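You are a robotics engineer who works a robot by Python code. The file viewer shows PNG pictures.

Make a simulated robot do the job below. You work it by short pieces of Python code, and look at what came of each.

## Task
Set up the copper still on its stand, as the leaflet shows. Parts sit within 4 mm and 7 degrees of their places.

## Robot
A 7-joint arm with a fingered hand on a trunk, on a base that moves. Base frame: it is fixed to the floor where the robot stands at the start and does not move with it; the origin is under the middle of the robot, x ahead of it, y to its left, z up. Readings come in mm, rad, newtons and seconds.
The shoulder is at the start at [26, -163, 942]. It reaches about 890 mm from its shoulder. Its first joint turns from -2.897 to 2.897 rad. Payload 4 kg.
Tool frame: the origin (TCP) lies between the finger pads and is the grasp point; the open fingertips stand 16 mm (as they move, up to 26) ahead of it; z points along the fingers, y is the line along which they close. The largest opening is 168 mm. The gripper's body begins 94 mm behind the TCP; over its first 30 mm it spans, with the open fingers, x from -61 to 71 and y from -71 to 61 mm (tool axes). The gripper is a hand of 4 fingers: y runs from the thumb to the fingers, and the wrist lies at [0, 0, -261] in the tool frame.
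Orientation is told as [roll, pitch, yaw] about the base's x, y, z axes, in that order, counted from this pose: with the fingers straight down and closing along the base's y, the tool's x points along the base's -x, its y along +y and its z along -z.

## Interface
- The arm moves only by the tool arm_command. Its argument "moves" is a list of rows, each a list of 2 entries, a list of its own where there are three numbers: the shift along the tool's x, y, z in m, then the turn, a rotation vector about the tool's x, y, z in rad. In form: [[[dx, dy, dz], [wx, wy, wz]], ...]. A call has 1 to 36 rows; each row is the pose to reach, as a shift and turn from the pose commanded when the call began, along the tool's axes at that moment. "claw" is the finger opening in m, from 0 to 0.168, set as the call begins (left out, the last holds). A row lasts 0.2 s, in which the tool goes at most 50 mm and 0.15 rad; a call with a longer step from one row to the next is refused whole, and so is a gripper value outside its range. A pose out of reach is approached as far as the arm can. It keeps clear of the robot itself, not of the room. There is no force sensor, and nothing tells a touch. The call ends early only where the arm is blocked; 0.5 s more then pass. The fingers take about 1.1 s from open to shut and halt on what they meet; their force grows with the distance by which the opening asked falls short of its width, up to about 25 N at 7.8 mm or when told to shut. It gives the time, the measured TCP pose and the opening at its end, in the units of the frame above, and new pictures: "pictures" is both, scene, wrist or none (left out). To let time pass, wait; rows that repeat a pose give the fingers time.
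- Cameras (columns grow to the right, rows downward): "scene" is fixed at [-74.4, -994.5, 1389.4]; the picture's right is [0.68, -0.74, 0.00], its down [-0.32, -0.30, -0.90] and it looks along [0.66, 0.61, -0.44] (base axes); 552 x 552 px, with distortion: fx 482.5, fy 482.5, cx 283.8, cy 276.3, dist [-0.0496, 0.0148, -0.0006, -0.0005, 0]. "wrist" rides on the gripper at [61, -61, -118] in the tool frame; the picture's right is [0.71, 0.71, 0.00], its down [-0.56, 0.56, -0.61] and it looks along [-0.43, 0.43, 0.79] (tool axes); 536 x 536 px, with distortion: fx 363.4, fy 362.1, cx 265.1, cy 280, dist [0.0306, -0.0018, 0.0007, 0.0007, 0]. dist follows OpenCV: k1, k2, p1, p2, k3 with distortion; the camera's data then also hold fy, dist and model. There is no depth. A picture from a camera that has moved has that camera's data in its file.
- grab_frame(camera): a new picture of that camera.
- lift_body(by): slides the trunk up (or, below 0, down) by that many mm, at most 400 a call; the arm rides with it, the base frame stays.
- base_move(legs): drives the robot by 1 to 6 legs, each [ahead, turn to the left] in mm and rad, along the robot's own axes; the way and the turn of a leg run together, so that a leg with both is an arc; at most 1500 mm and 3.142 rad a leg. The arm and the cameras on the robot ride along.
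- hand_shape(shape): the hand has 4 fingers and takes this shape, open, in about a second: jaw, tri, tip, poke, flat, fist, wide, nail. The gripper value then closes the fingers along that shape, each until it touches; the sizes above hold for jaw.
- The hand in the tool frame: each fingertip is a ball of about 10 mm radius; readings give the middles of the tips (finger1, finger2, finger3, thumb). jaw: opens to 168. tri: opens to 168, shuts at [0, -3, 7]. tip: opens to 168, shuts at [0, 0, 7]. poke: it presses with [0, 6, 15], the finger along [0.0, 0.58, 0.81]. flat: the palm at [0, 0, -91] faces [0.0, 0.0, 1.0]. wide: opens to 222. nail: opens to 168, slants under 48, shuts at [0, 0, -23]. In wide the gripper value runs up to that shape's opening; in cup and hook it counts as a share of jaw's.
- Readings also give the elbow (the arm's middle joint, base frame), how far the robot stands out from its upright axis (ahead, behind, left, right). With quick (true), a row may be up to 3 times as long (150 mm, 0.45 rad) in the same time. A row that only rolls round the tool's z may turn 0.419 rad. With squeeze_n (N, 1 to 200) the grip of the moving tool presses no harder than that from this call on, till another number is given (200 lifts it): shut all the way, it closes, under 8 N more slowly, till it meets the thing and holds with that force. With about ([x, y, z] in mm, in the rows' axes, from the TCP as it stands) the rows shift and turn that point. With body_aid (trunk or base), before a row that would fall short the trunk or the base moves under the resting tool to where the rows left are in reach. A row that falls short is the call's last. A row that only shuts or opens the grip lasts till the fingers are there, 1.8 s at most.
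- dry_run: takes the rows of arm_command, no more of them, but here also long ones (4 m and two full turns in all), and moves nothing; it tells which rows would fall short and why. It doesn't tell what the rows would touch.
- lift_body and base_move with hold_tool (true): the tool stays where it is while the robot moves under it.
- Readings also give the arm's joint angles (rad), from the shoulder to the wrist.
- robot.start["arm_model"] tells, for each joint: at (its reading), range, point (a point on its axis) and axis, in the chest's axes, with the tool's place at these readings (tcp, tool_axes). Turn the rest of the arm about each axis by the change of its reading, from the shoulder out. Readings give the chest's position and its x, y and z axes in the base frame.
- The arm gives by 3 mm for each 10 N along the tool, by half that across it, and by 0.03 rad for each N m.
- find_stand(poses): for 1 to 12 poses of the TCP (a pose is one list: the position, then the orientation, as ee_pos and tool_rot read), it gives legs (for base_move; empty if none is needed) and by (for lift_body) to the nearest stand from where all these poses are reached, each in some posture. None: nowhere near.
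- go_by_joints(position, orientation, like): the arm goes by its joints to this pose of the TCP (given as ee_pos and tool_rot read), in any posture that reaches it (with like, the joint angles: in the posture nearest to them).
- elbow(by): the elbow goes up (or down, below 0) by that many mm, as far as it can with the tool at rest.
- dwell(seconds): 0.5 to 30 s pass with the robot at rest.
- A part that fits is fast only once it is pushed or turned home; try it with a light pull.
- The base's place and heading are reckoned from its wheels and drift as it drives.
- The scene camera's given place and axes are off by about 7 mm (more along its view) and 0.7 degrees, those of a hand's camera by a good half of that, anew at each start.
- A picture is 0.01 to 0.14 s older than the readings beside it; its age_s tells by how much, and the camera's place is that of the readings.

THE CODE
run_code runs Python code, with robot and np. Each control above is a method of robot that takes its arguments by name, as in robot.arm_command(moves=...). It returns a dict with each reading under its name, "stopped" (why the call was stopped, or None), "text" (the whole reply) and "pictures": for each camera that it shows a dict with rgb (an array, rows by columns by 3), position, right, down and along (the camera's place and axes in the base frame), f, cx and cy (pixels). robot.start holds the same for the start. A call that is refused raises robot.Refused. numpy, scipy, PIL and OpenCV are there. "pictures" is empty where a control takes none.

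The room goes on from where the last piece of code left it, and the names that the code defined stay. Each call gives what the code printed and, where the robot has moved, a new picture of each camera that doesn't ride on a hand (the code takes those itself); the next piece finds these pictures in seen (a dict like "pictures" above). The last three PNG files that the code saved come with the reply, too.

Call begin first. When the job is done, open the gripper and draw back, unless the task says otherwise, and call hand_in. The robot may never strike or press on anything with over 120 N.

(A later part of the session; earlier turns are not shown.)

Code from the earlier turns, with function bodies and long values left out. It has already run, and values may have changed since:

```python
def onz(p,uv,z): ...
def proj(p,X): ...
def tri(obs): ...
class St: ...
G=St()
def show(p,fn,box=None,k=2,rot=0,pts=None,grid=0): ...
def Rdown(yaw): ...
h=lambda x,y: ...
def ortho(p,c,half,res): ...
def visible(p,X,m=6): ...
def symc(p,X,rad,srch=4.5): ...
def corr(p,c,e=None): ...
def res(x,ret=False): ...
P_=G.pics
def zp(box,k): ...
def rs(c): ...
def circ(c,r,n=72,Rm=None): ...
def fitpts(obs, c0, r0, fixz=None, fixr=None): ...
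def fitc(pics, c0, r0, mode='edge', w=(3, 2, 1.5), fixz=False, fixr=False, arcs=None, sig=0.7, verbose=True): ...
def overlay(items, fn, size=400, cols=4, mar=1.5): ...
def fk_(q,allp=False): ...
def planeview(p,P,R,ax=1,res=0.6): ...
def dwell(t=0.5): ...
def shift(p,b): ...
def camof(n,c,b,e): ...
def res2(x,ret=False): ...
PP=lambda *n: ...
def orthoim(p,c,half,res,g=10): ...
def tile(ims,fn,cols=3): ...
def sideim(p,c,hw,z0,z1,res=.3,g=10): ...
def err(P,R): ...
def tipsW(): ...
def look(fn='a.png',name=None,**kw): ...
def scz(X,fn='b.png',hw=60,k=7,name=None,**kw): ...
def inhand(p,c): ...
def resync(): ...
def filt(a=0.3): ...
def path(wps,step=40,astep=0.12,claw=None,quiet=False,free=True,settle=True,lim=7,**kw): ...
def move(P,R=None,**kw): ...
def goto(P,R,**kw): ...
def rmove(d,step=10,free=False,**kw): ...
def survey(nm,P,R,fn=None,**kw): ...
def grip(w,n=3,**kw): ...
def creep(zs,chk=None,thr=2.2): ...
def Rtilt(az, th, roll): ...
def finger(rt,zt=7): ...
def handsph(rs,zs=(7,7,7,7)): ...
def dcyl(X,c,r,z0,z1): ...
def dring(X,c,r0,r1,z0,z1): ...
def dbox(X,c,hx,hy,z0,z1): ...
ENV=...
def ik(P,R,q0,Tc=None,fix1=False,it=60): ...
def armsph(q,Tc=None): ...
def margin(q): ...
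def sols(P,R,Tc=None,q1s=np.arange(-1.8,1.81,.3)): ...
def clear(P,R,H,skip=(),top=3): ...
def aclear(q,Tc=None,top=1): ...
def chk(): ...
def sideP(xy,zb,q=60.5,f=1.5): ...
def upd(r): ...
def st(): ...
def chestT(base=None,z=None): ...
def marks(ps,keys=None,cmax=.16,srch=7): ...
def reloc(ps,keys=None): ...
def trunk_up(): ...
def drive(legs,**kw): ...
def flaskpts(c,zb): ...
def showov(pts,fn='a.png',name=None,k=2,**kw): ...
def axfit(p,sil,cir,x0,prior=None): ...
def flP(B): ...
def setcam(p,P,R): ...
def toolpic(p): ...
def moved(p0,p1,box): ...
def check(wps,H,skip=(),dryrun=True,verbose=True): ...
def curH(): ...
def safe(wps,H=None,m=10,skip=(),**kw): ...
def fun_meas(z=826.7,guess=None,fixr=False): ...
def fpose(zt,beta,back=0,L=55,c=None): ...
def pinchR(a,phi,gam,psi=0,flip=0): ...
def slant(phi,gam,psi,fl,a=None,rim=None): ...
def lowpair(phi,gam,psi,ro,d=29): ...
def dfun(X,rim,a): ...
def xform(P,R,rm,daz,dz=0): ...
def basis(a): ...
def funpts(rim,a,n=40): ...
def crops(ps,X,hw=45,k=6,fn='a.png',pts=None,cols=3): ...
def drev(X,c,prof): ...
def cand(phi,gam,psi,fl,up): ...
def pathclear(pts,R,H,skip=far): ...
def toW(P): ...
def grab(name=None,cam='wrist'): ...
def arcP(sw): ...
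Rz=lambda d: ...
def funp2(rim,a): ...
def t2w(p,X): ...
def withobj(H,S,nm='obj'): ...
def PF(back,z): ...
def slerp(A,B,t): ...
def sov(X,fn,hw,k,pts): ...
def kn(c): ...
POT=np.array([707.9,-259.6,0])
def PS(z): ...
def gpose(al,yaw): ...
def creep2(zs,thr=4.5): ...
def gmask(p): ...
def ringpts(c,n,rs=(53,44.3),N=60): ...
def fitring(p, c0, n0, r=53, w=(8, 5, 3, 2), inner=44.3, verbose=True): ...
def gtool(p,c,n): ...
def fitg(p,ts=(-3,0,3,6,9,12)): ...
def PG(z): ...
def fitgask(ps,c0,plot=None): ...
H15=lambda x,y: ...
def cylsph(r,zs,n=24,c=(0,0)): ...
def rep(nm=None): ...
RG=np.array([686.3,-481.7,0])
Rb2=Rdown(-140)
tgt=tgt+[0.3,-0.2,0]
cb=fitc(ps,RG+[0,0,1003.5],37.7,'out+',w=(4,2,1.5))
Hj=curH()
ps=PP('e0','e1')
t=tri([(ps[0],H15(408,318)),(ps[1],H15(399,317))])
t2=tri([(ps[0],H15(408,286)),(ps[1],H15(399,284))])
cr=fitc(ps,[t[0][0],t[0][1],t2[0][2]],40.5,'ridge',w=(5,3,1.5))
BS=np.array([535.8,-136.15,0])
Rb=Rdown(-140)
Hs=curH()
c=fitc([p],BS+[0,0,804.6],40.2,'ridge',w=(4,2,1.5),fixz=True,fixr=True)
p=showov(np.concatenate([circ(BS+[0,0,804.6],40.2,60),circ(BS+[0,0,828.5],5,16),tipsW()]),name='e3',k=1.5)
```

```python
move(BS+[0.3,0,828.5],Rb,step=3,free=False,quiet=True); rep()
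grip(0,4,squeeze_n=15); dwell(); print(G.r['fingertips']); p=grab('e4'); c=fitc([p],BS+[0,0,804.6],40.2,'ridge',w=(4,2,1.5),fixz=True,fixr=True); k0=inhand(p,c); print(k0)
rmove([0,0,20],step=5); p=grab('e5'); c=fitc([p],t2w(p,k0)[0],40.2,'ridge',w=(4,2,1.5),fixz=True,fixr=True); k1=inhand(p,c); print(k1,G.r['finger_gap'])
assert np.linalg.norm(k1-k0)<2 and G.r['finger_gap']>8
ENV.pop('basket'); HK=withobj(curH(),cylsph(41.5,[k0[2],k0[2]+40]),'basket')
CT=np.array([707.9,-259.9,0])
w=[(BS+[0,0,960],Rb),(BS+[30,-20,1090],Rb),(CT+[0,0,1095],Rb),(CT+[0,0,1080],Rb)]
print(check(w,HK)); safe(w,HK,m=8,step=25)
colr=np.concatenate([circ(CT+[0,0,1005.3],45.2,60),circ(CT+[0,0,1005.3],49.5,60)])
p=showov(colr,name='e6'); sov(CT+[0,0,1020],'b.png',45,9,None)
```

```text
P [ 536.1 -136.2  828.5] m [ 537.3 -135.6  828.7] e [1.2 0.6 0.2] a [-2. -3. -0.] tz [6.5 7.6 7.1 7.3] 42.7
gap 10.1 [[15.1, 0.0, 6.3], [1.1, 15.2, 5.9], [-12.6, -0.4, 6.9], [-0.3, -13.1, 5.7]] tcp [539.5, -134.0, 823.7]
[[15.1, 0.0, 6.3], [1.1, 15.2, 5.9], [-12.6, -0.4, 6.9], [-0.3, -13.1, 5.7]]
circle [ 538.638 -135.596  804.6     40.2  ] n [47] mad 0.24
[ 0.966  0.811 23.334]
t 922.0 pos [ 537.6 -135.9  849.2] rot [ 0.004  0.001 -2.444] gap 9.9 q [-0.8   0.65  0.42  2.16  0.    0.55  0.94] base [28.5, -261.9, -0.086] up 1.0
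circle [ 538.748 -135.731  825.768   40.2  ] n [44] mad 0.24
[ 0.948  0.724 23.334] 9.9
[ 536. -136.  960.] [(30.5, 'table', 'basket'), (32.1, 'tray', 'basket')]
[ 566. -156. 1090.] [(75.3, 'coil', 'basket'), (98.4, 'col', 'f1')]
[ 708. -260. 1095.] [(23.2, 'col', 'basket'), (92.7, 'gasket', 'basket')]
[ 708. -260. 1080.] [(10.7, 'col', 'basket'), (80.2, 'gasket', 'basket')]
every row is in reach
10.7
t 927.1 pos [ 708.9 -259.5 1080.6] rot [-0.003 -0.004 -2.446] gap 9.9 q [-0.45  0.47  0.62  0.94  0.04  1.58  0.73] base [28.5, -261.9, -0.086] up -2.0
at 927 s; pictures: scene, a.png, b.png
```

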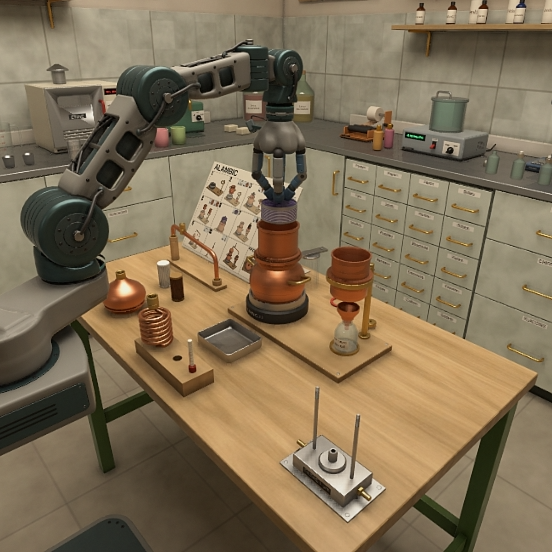

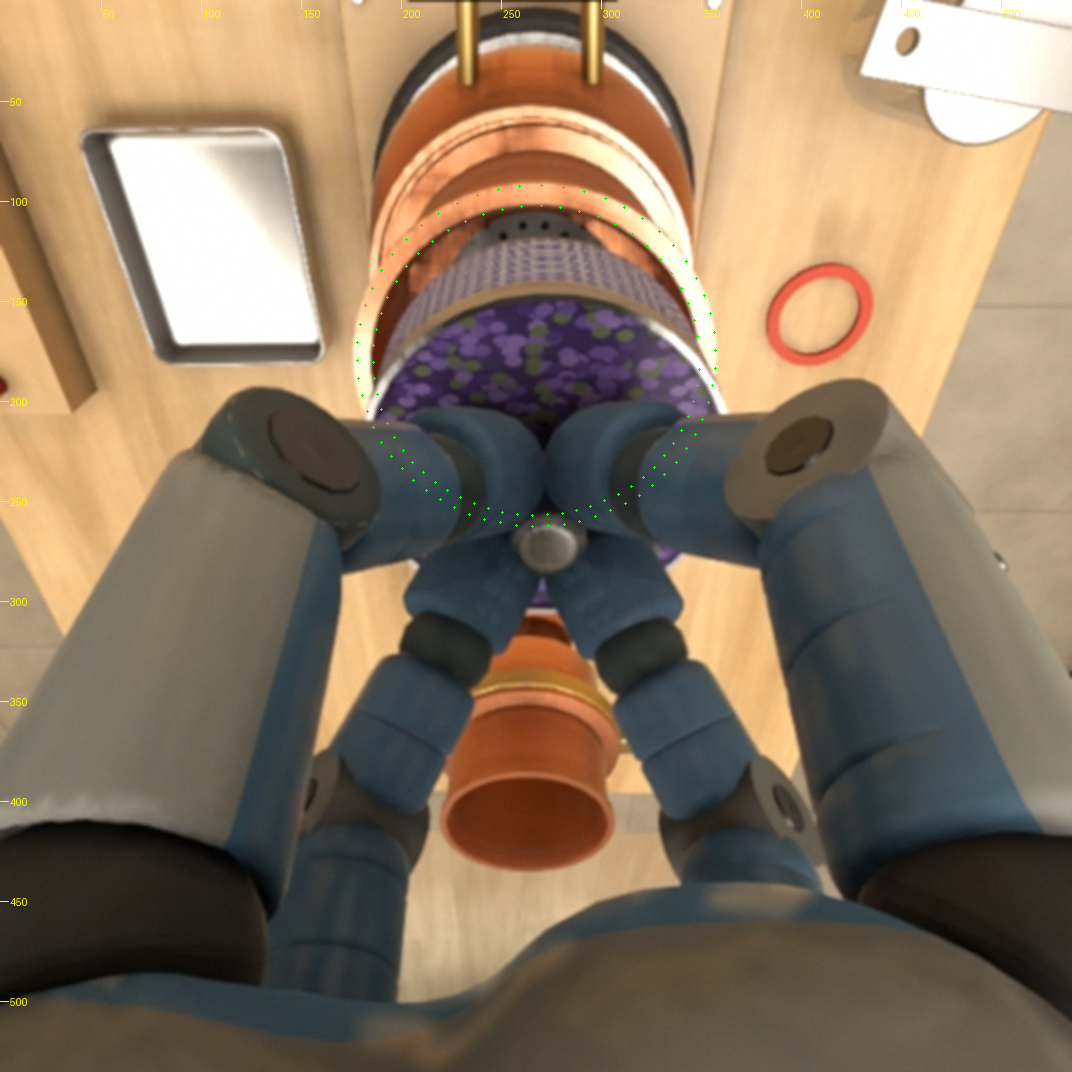

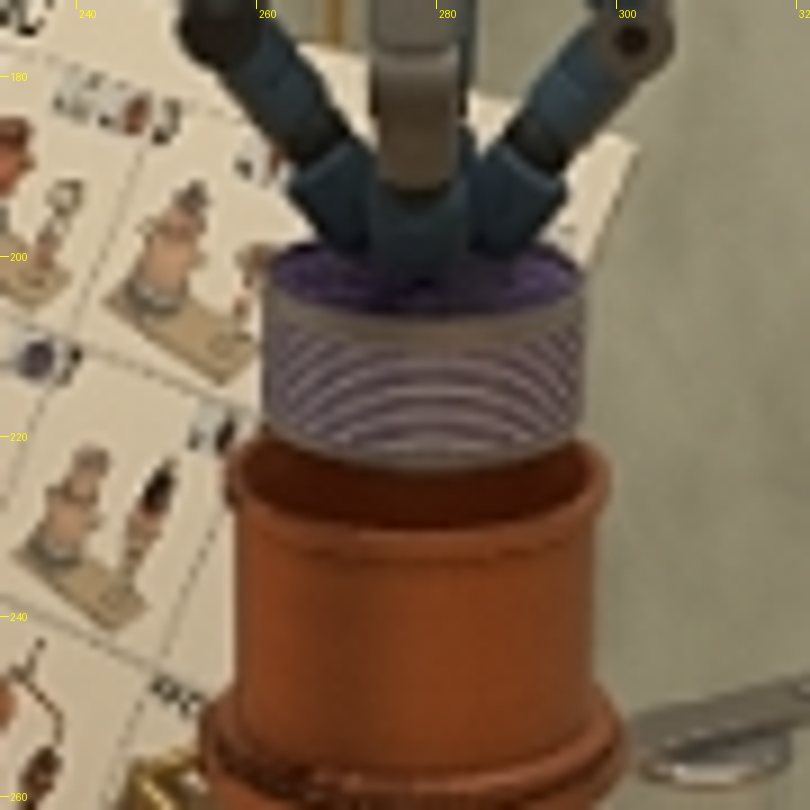

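```python
cc=fitc([p],CT+[0,0,1005.3],45.2,'out+',w=(3,2,1.5),fixz=True,fixr=True,arcs=[(10,160)])
c=fitc([p],t2w(p,k1)[0],40.2,'ridge',w=(3,2,1.5),fixz=True,fixr=True); print(inhand(p,c))
tgt=(cc[:3]+CT)/2*[1,1,0]-(Rb@k1)*[1,1,0]; print(tgt)
move(tgt+[0,0,1073],Rb,step=4); rep()
zseat=945.8+k1[2]+40.1; print('seat',zseat)
for z in (1065,1055,1040,1025,zseat+5,zseat+2,zseat,zseat-2):
    move(tgt+[0,0,z],Rb,step=5,free=False,quiet=True); e=rep()
    if e[2]>2.6: break
p=grab('e7'); c=fitc([p],t2w(p,k1)[0],40.2,'ridge',w=(3,2,1.5),fixz=True,fixr=True); print(inhand(p,c))
show(p,'a.png',box=(130,80,410,330),k=3.5,pts=proj(p,colr))
```

```text
circle [ 707.324 -259.47  1005.3     45.2  ] n [38] mad 0.02
circle [ 709.942 -259.336 1057.823   40.2  ] n [30] mad 0.23
[ 1.081  0.715 23.333]
[ 706.421 -259.74     0.   ]
t 929.1 pos [ 707.9 -260.7 1072.4] rot [-0.002 -0.004 -2.446] gap 9.9 q [-0.42  0.43  0.6   1.02  0.02  1.53  0.75] base [28.5, -261.9, -0.086] up -2.0
P [ 706.9 -260.  1072.8] m [ 707.9 -260.7 1072.4] e [ 1.1 -0.6 -0.4] a [-1.  3. -1.] tz [6.3 5.9 5.7 5.7] 9.9
seat 1009.2335785727146
P [ 706.4 -259.7 1065. ] m [ 707.8 -258.7 1065.8] e [1.4 1.1 0.8] a [-1.  4. -2.] tz [6.3 5.9 5.7 5.7] 9.9
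P [ 706.4 -259.7 1055. ] m [ 707.4 -259.3 1053.8] e [ 1.   0.5 -1.2] a [-1.  4. -0.] tz [6.3 5.9 5.7 5.7] 9.9
P [ 706.4 -259.7 1040. ] m [ 707.3 -260.4 1039.7] e [ 0.9 -0.6 -0.3] a [-1.  4. -0.] tz [6.3 5.9 5.7 5.7] 9.9
P [ 706.4 -259.7 1025. ] m [ 705.4 -258.7 1025.4] e [-1.   1.1  0.4] a [-1.  4. -0.] tz [6.3 4.9 5.7 5.7] 10.0
P [ 706.4 -259.7 1014.2] m [ 705.8 -259.5 1014.3] e [-0.6  0.3  0.1] a [-1.  4. -0.] tz [6.3 4.9 5.7 5.7] 10.0
P [ 706.4 -259.7 1011.2] m [ 706.9 -259.7 1011.7] e [0.5 0.1 0.5] a [-1.  4. -0.] tz [6.3 4.9 5.7 5.7] 10.0
P [ 706.4 -259.7 1009.2] m [ 705.4 -259.8 1009.6] e [-1.  -0.   0.4] a [-1.  4. -2.] tz [6.3 4.9 5.7 5.7] 10.0
P [ 706.4 -259.7 1007.2] m [ 705.3 -259.9 1009.3] e [-1.1 -0.1  2.1] a [-0. -3.  1.] tz [6.3 4.9 5.7 5.7] 10.1
circle [ 707.446 -259.935  986.548   40.2  ] n [35] mad 0.27
[ 0.809  0.891 23.334]
at 939 s; pictures: scene, a.png
```

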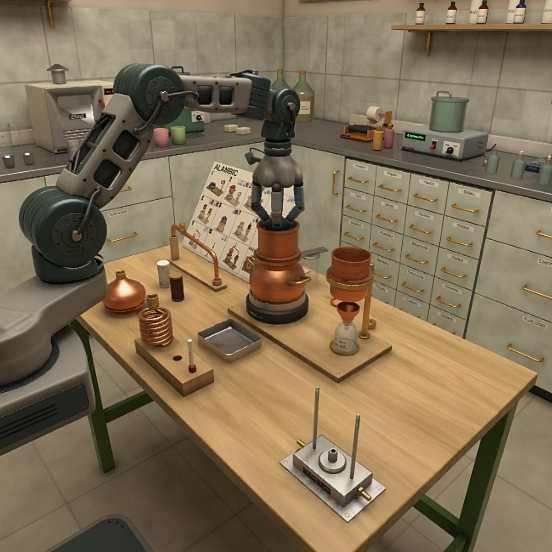

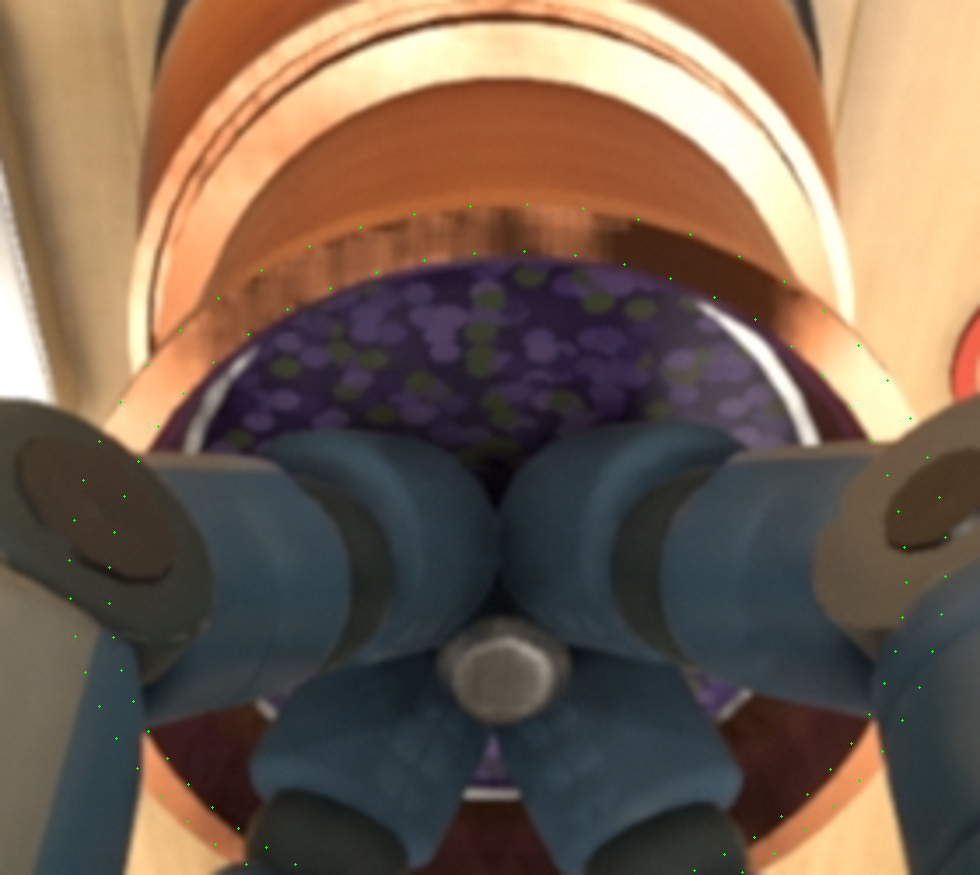

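```python
rmove([0,0,1.2],quiet=True); grip(32,3); rmove([0,0,45],step=10); grip(130,2); rmove([0,0,15],free=True); grab('d4')
move(np.array([690,-255,1070.]),Rdown(-60)); grab('d5')
ps=PP('d4','d5'); ct=fitc(ps,POT+[0,0,1005.3],45.2,'out+',w=(3,2,1.5)); ck=fitc(ps,POT+[0,0,986],40.2,'ridge',w=(3,2,1.5),fixr=True)
pk=crops(ps,POT+[0,0,990],hw=110,k=3,cols=2,fn='c.png')
ENV['col']=lambda X:np.minimum(dcyl(X,POT,49.5,935,1010),dcyl(X,POT,54,935,940))
Hj=curH()
safe([(np.array([560,-220,1080.]),Rdown(-100)),(np.array([430,-170,1010.]),Rdown(-160))],Hj,m=15); look('a.png','f0',k=1.5)
safe([(np.array([385,-175,1010.]),Rdown(-80))],Hj,m=15); look('b.png','f1',k=1.5)
```

```text
gap 32.7 [[25.1, 0.3, 5.7], [-0.2, 24.7, 5.8], [-26.3, -0.7, 7.5], [-0.2, -24.4, 6.5]] tcp [708.8, -259.0, 1002.8]
t 942.9 pos [ 706.1 -259.5 1052.7] rot [-0.    -0.002 -2.442] gap 32.2 q [-0.43  0.45  0.58  1.1   0.    1.46  0.76] base [28.5, -261.9, -0.086] up -2.0
gap 131.1 [[74.0, 0.2, 6.5], [-0.7, 73.3, 7.1], [-73.2, -0.1, 7.0], [0.3, -73.9, 7.9]] tcp [707.9, -258.3, 1048.0]
t 945.4 pos [ 706.3 -257.7 1068.4] rot [-0.    -0.002 -2.442] gap 131.2 q [-0.42  0.43  0.58  1.05  0.01  1.51  0.76] base [28.5, -261.9, -0.086] up -2.0
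t 948.8 pos [ 690.3 -256.2 1070.1] rot [ 0.006  0.    -1.048] gap 131.2 q [-0.3   0.28  0.47  1.23 -0.02  1.44 -0.56] base [28.5, -261.9, -0.086] up -2.0
circle [ 708.243 -259.691 1004.458   45.591] n [90, 90] mad 0.26
circle [ 707.7   -259.083  985.893   40.201] n [79, 79] mad 0.28
t 952.7 pos [ 430.9 -169.3 1009.4] rot [ 0.002  0.004 -2.796] gap 131.2 q [-0.88  0.89 -0.3   2.36  0.    1.08  1.13] base [28.5, -261.9, -0.086] up -2.0
t 956.0 pos [ 384.9 -175.2 1009.1] rot [ 0.001  0.006 -1.393] gap 131.2 q [-0.97  1.09 -0.44  2.47 -0.01  1.11 -0.37] base [28.5, -261.9, -0.086] up -2.0
at 956 s; pictures: scene, c.png, a.png, b.png
```

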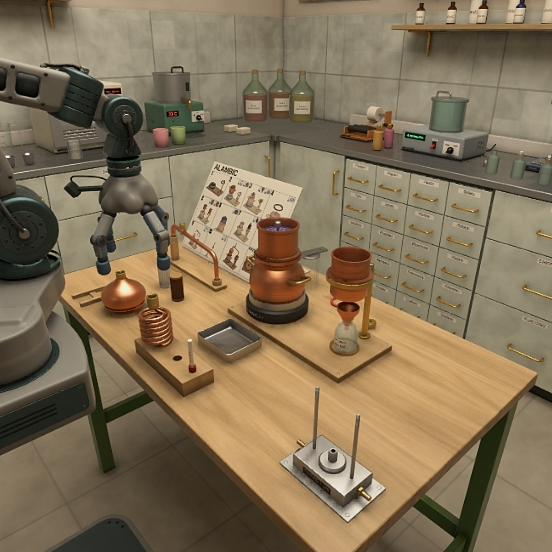

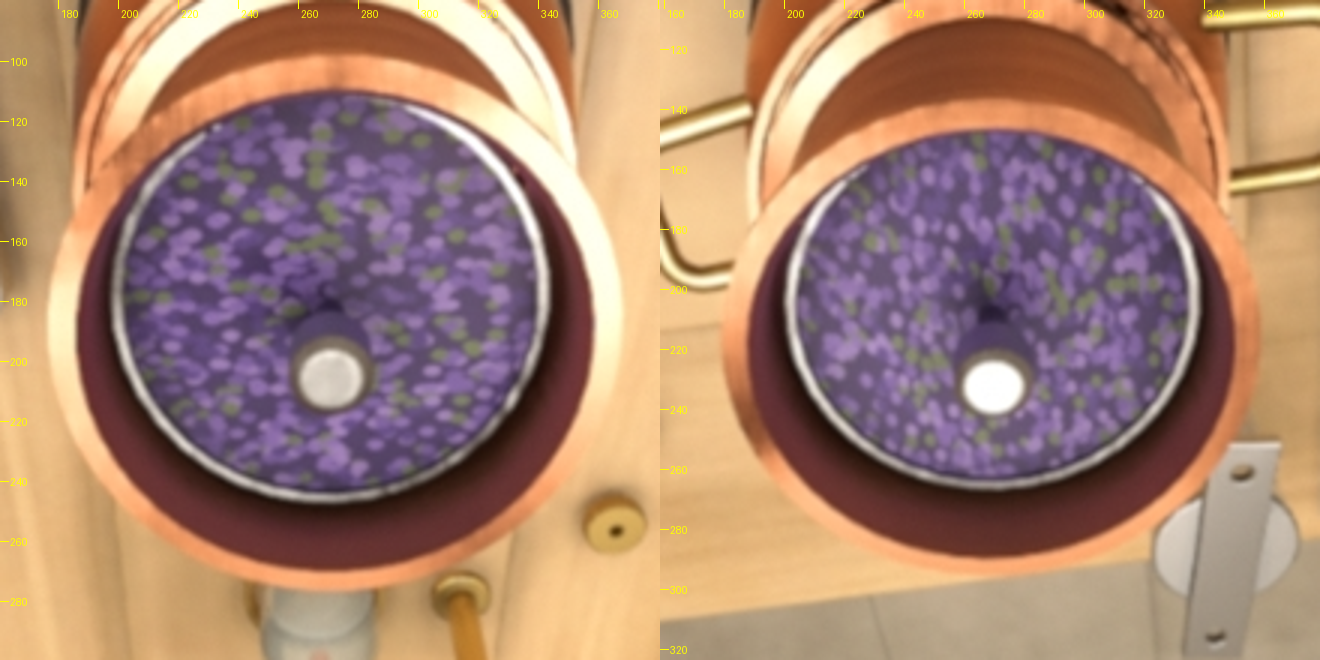

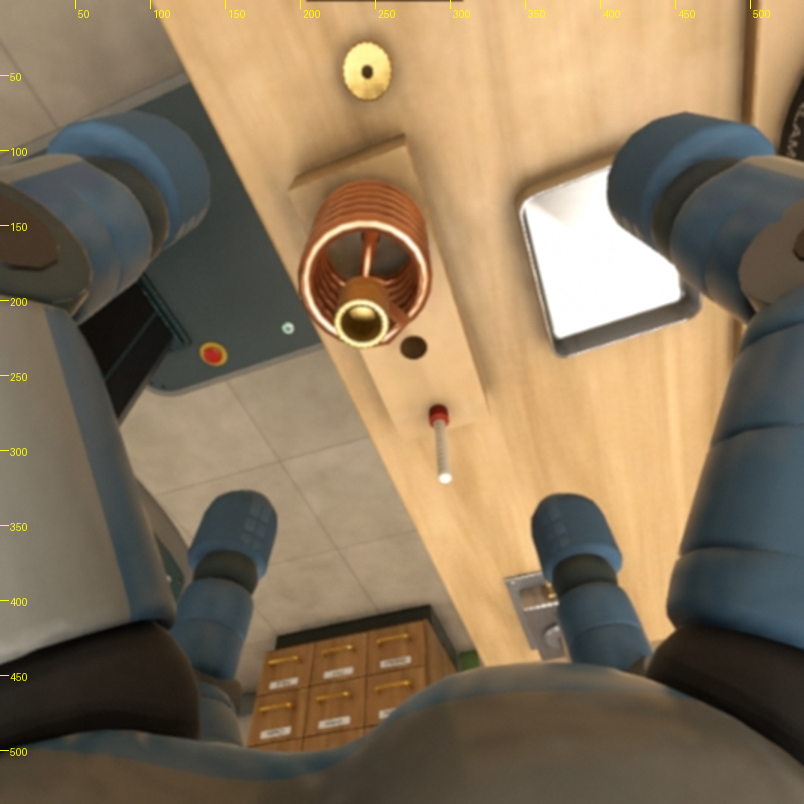

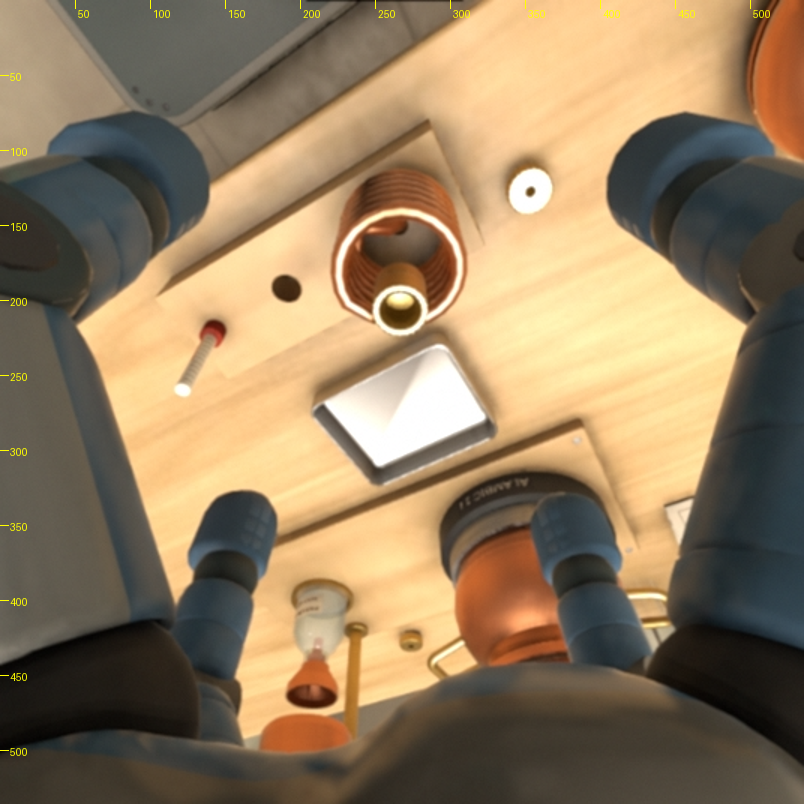

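```python
ps=PP('f0','f1'); marks(ps)
t=tri([(ps[0],H15(361,322)),(ps[1],H15(400,310))]); print(t)
cs=fitc(ps,t[0],10.5,'ridge',w=(4,2,1.5)); CO=cs[:3]*[1,1,0]
chx=fitc(ps,CO+[0,0,868],29.5,'ridge',w=(4,2,1.5))
pk=crops(ps,CO+[0,0,870],hw=62,k=6,cols=2,pts=np.concatenate([circ(CO+[0,0,z],r_,24) for r_,z in [(12,cs[2]),(12,cs[2]-24),(33,800),(4,796)]]))
sov(CO+[0,0,850],'b.png',40,11,np.concatenate([circ(CO+[0,0,z],r_,24) for r_,z in [(12,cs[2]),(12,cs[2]-24),(33,800)]]))
```

```text
nut [-1.6 -0.5] 0.04 | 
nut [-0.9 -0.2] 0.01 | 
(array([ 402.554, -187.723,  909.579]), array([0.111, 0.111]))
circle [ 402.444 -187.856  910.633   10.458] n [89, 90] mad 0.02
circle [ 403.164 -187.89   870.314   29.9  ] n [70, 67] mad 0.31
at 956 s; pictures: a.png, b.png
```

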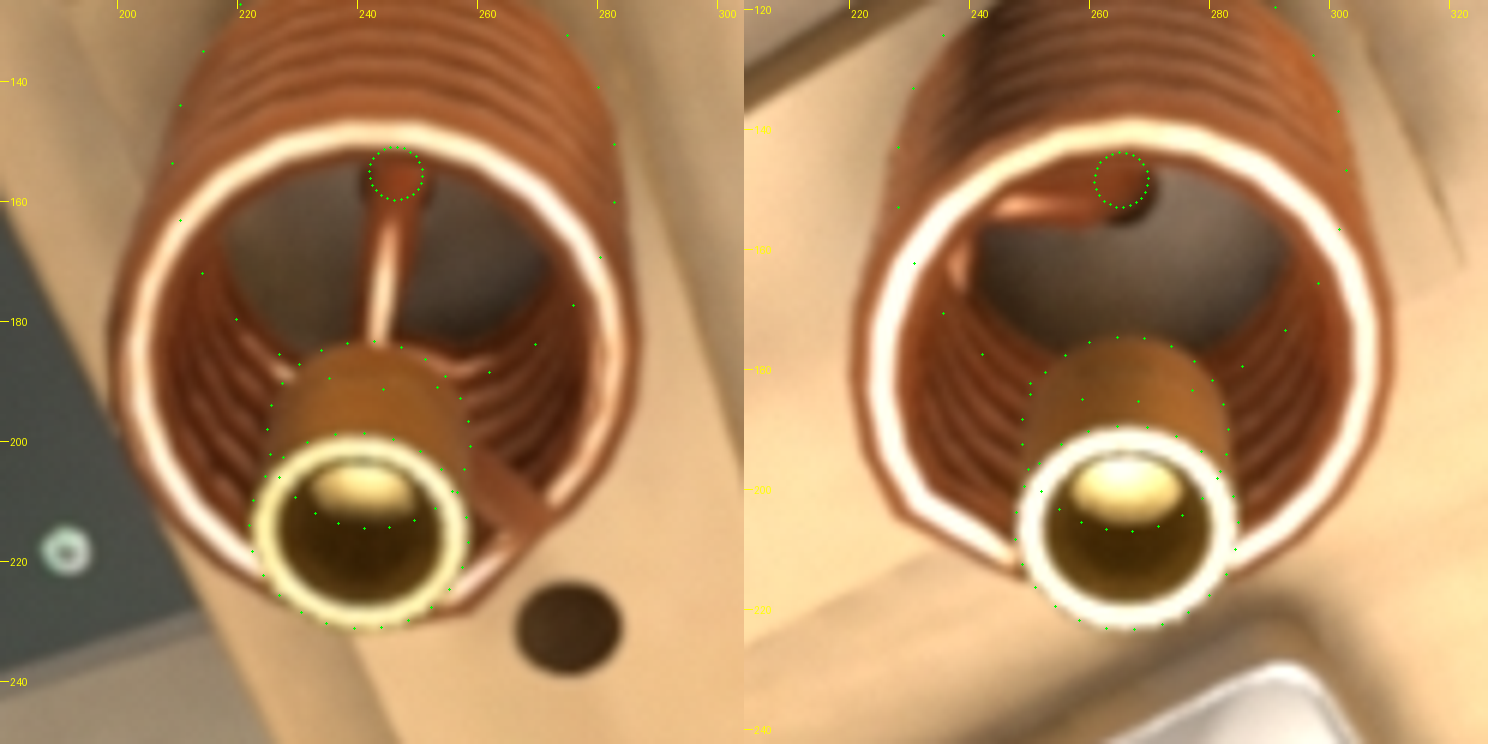

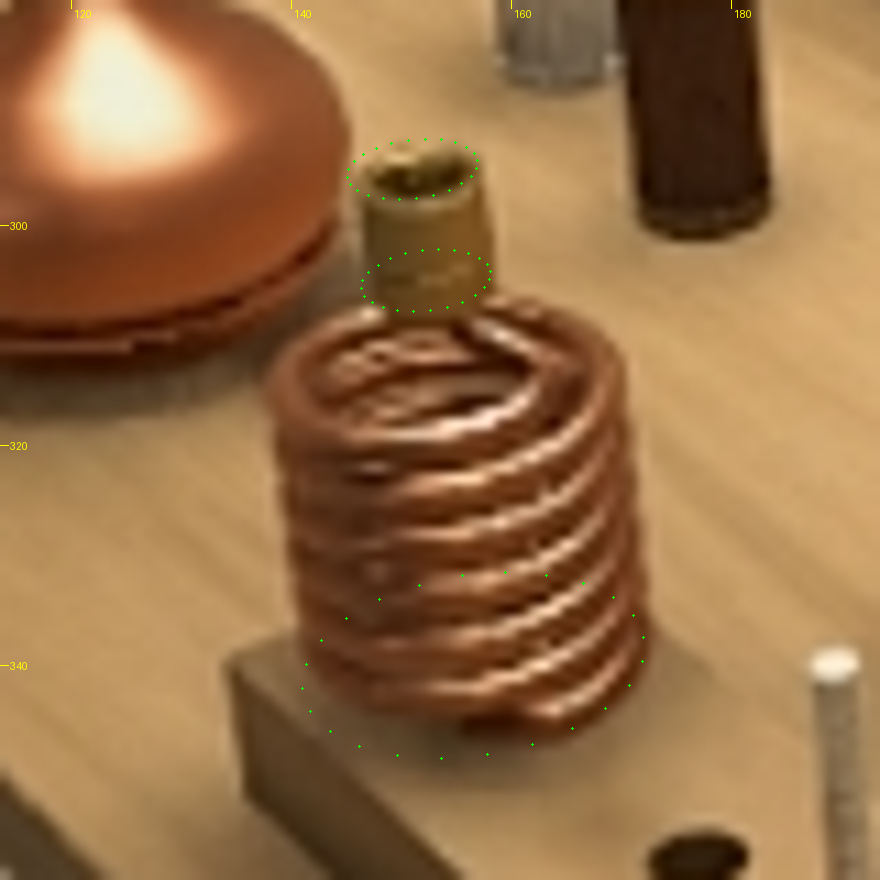

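```python
print(list(P_.keys()))
LC=np.array([830,-60,830.])
sc=[]
for k,p in P_.items():
    if 'tcp' in p or 'position' in p:
        try:
            u,v=proj(p,LC)[0]; d=(LC-p['position'])@p['along']
            if d>0 and 30<u<500 and 30<v<440: sc.append((round(float(np.linalg.norm(LC-p['position']))),k,int(u),int(v)))
        except Exception as e: pass
print(sorted(sc)[:15])
```

```text
['a1', 'a2', 'a3', 'a4', 'a5', 'a6', 'b1', 'b2', 'b3', 'b4', 'b5', 'b6', 'b9', 'c0', 'c1', 'c2', 'c3', 'c4', 'c5', 'c6', 'c7', 'c8', 'd0', 'd1', 'e0', 'f0', 'f1', 'f2', 'f3', 'f4', 'f5', 'f6', 'f7', 'f8', 'f9', 'f10', 'g0', 'g1', 'g2', 'g3', 'g4', 'h0', 'h1', 'h2', 'i0', 'i1', 'i2', 'j0', 'j1', 'j2', 'k0', 'k1', 'k2', 'k3', 'm0', 'n0', 'n1', 'n2', 'o0', 'o1', 'o2', 'q0', 'q1', 'q2', 'q3', 'q4', 'r0', 'r1', 'r2', 's0', 's1', 's2', 's3', 'g5', 'g6', 'g7', 'h3', 'sc', 'h4', 'h5', 'h6', 'm1', 's4', 's5', 's6', 's7', 's8', 's9', 's10', 't0', 't1', 'u0', 'u1', 'u2', 'u3', 'u4', 'u5', 'u6', 'u7', 'u8', 'u9', 'v0', 'v1', 'v2', 'v3', 'v4', 'v5', 'v6', 'v7', 'v8', 'v9', 'w0', 'w1', 'w2', 'w3', 'w4', 'w5', 'w6', 'x0', 'x1', 'x2', 'y0', 'y1', 'b0', 'b7', 'b8', 'd2', 'd3', 'e1', 'e2', 'e3', 'e4', 'e5', 'e6', 'e7', 'd4', 'd5']
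[(290, 'a5', 232, 209), (300, 'a4', 230, 53), (356, 'a6', 52, 202), (429, 'x1', 381, 323), (437, 'y1', 472, 186), (455, 'd5', 480, 198), (456, 'd1', 481, 200), (457, 'f10', 411, 334), (458, 't1', 266, 347), (465, 'e0', 379, 434), (471, 'a2', 140, 113), (484, 'i2', 107, 398), (571, 'b2', 432, 418), (573, 'b1', 80, 411), (761, 'a1', 266, 410)]
at 956 s; pictures: none, as the robot has not moved
```

```python
show(P_['a5'],'a.png',k=2.4,rot=180); show(P_['a4'],'b.png',k=2.4,rot=180); show(P_['a6'],'c.png',k=2.4,rot=180)
```

```text
at 956 s; pictures: a.png, b.png, c.png
```

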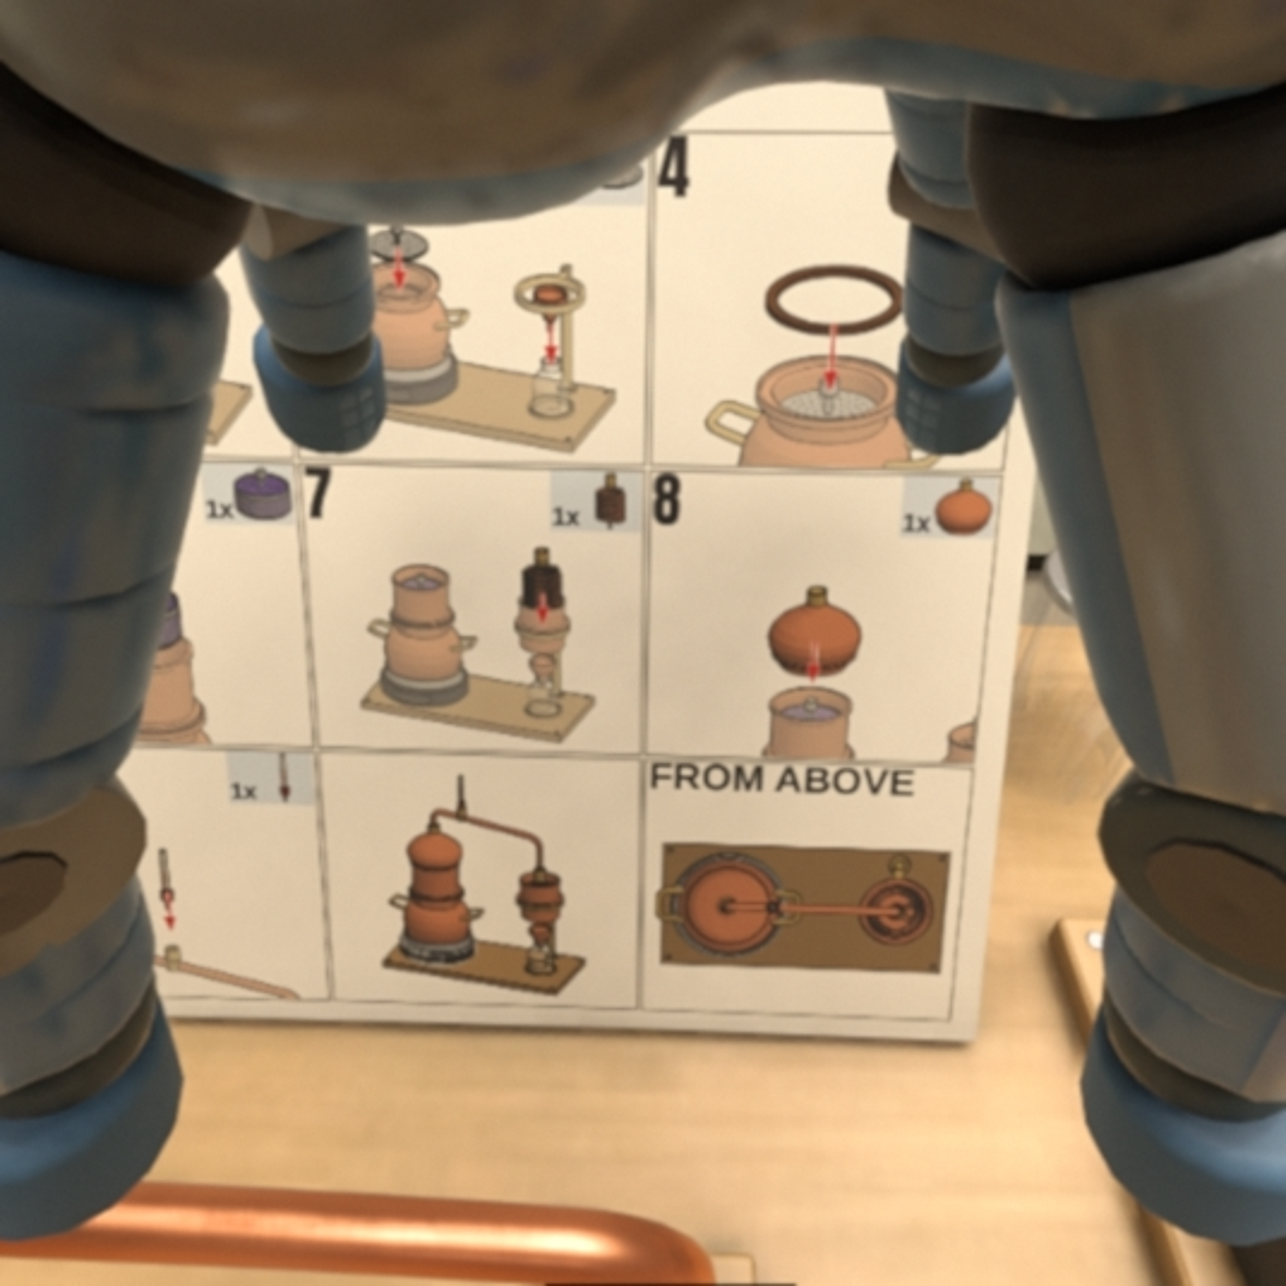

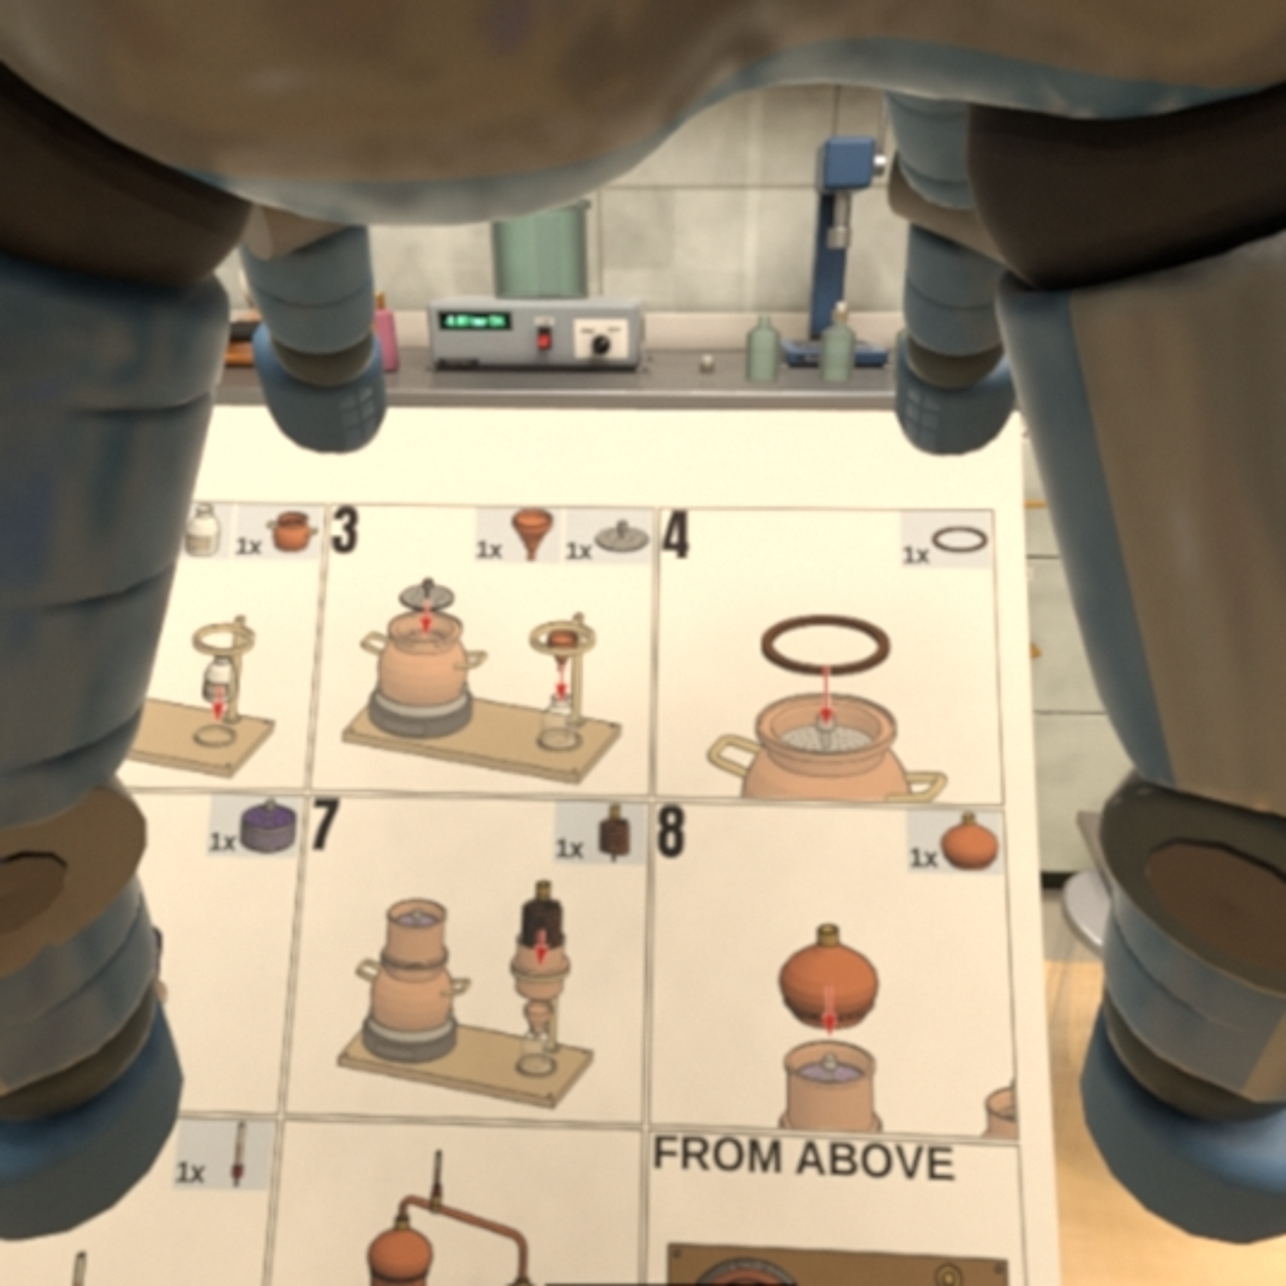

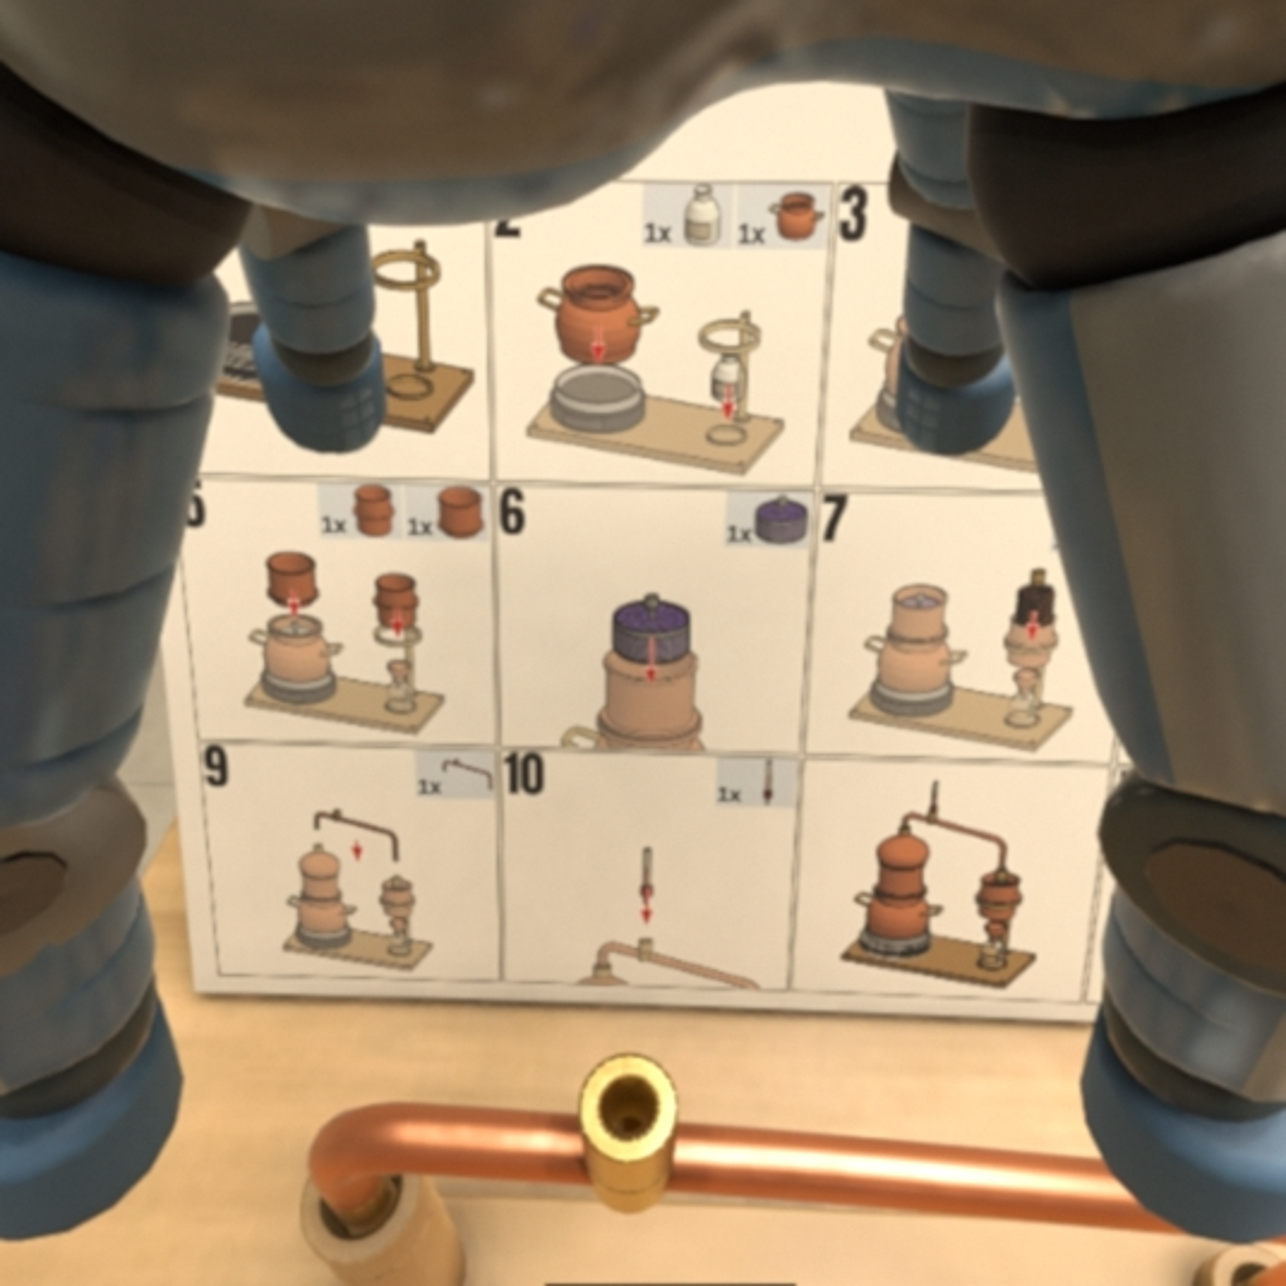

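```python
show(P_['a5'],'a.png',box=(135,133,190,183),k=16,rot=180)
p=P_['f0']; b=(proj(p,CO+[0,0,870])[0].astype(int)); 
z=lambda p,i,x,y:pk(i,x,y)[1]
A=onz(p,pk(0,378,330)[1],803); B=onz(p,pk(0,540,520)[1],872); p=P_['f1']; C=onz(p,pk(1,1000,207)[1],803)
for X in (A,B,C): print(X-CO,np.degrees(np.arctan2(*(X-CO)[[1,0]])))
```

```text
[-12.05  -18.294 803.   ] -123.37233848379594
[ 10.972 -25.389 872.   ] -66.6279020043433
[ -8.823 -15.559 803.   ] -119.55551443464478
at 956 s; pictures: a.png
```

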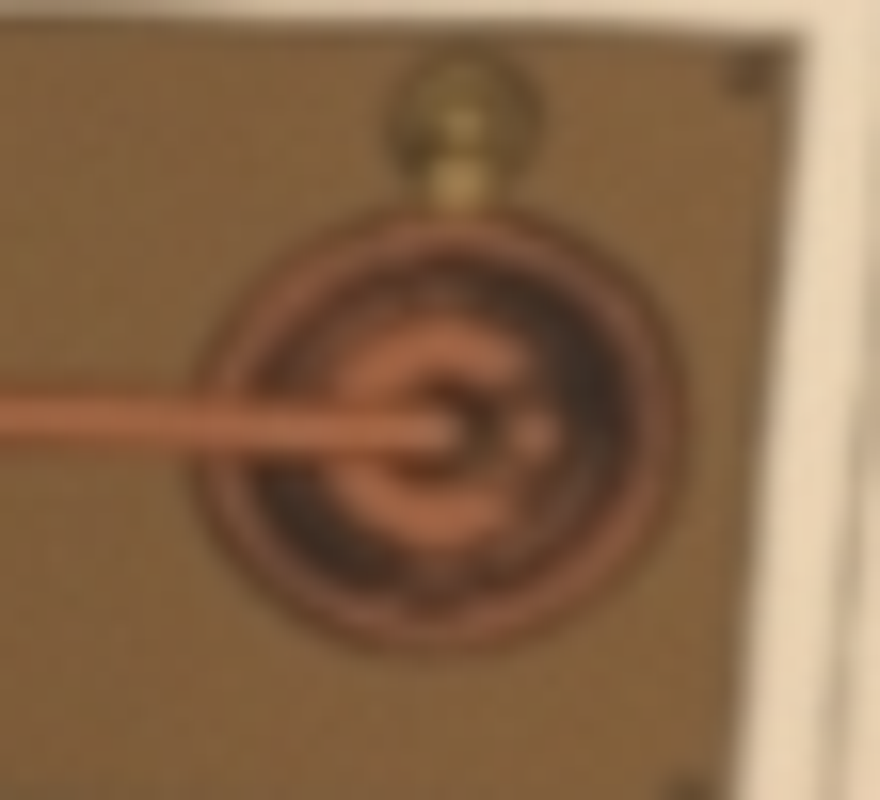

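```python
CO=np.array([402.6,-187.85,0]); Rb=Rdown(-140)
ENV['coil']=lambda X:np.minimum(dcyl(X,CO,34,796,876),dcyl(X,CO,12,796,910.5))
grip(52,2); Hs=curH()
safe([(CO+[0,0,1000],Rb),(CO+[0,0,945],Rb)],Hs,m=12); p=grab('f2'); c=fitc([p],CO+[0,0,910.3],10.5,'ridge',w=(4,2,1.5),fixz=True); assert np.linalg.norm(c[:2]-CO[:2])<3
safe([(CO+[0,0,905.5],Rb)],Hs,m=4,step=10); rep()
p=showov(np.concatenate([circ(CO+[0,0,910.3],12,24),tipsW()]),name='f3',k=1.5); c=fitc([p],CO+[0,0,910.3],10.5,'ridge',w=(4,2,1.5),fixz=True); print(inhand(p,c))
```

```text
gap 53.4 [[34.9, -0.2, 6.3], [0.6, 35.1, 6.1], [-35.1, 0.5, 5.7], [-0.1, -35.6, 6.5]] tcp [387.0, -173.3, 1004.3]
t 961.4 pos [ 403.6 -189.4  944.3] rot [ 0.    -0.006 -2.447] gap 53.6 q [-1.16  1.35 -0.09  2.42  0.    0.81  0.6 ] base [28.5, -261.9, -0.086] up -2.0
circle [ 402.492 -188.741  910.3     10.452] n [90] mad 0.01
t 963.1 pos [ 402.  -188.7  905.3] rot [ 0.    -0.005 -2.446] gap 53.6 q [-1.26  1.46  0.08  2.41  0.    0.66  0.59] base [28.5, -261.9, -0.086] up -2.0
P [ 402.4 -188.1  905.4] m [ 402.  -188.7  905.3] e [-0.4 -0.6 -0.1] a [-2.  3. -1.] tz [7.4 6.1 5.8 6.5] 53.6
circle [ 403.334 -187.519  910.3     11.517] n [41] mad 0.25
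[ 1.472  0.048 -5.364]
at 963 s; pictures: scene, a.png
```

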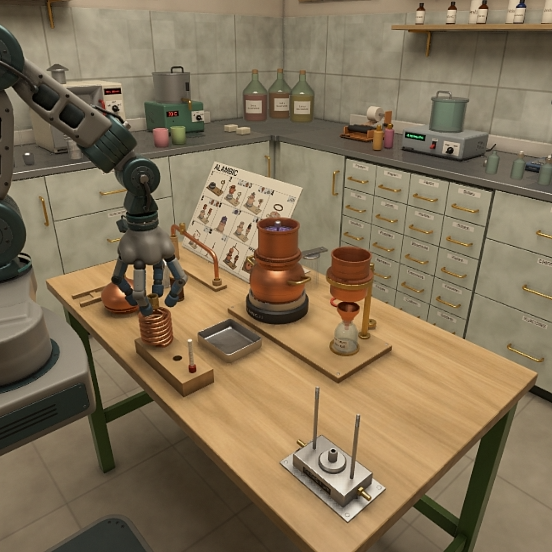

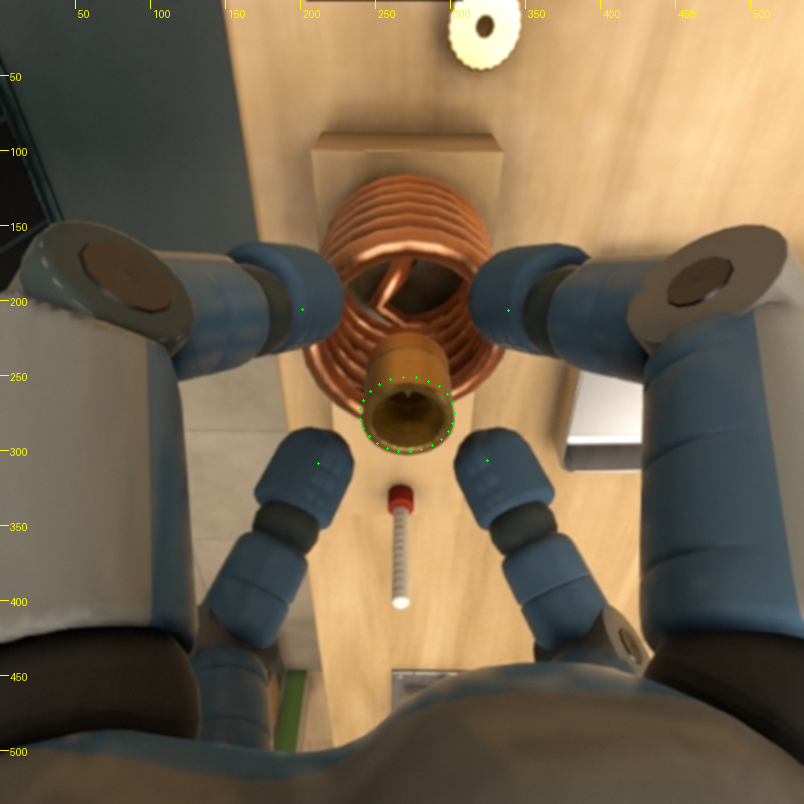

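```python
grip(32,2); grip(0,4,squeeze_n=20); dwell(); rep(); print(G.r['fingertips']); grab('f4'); zg=G.mP[2]
rmove([0,0,8],step=3); rep(); grab('f5')
rmove([0,0,47],step=6); rep(); grab('f6')
tile([show(P_[n],'/tmp/t.jpg',box=(190,90,350,330),k=3,grid=20) for n in ('f4','f5','f6')],'a.png',3)
sov(G.mP+[0,0,-80],'b.png',50,9,np.concatenate([circ([G.mP[0],G.mP[1],z+G.mP[2]-zg],r_,12) for r_,z in [(4,796),(4,776),(4,766)]]))
```

```text
gap 33.3 [[27.9, -0.3, 6.9], [0.4, 25.8, 6.9], [-26.8, -0.2, 6.8], [-0.2, -26.7, 5.9]] tcp [403.9, -186.8, 900.6]
gap 19.9 [[18.7, 0.2, 5.5], [0.0, 19.4, 6.6], [-18.0, -0.5, 6.5], [-0.2, -17.3, 5.0]] tcp [404.0, -186.8, 900.2]
P [ 402.4 -188.1  905.4] m [ 402.1 -188.7  904.9] e [-0.3 -0.6 -0.5] a [-1.  1. -1.] tz [5.5 6.6 6.5 5. ] 19.9
[[18.7, 0.2, 5.5], [0.0, 19.4, 6.6], [-18.0, -0.5, 6.5], [-0.2, -17.3, 5.0]]
t 968.6 pos [ 402.  -187.5  913.2] rot [ 0.    -0.001 -2.445] gap 19.9 q [-1.26  1.46  0.05  2.4   0.    0.69  0.59] base [28.5, -261.9, -0.086] up -2.0
P [ 402.4 -188.1  913.4] m [ 402.  -187.5  913.2] e [-0.5  0.6 -0.2] a [ 0. -0. -0.] tz [5.5 7.2 6.5 5. ] 19.9
t 971.2 pos [ 401.5 -188.2  960.9] rot [ 0.001  0.004 -2.446] gap 19.8 q [-1.25  1.46 -0.09  2.35 -0.    0.88  0.59] base [28.5, -261.9, -0.086] up -2.0
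P [ 402.4 -188.1  960.4] m [ 401.5 -188.2  960.9] e [-0.9 -0.1  0.5] a [ 3. -5. -1.] tz [5.5 5.6 6.5 6.1] 19.8
at 971 s; pictures: scene, a.png, b.png
```

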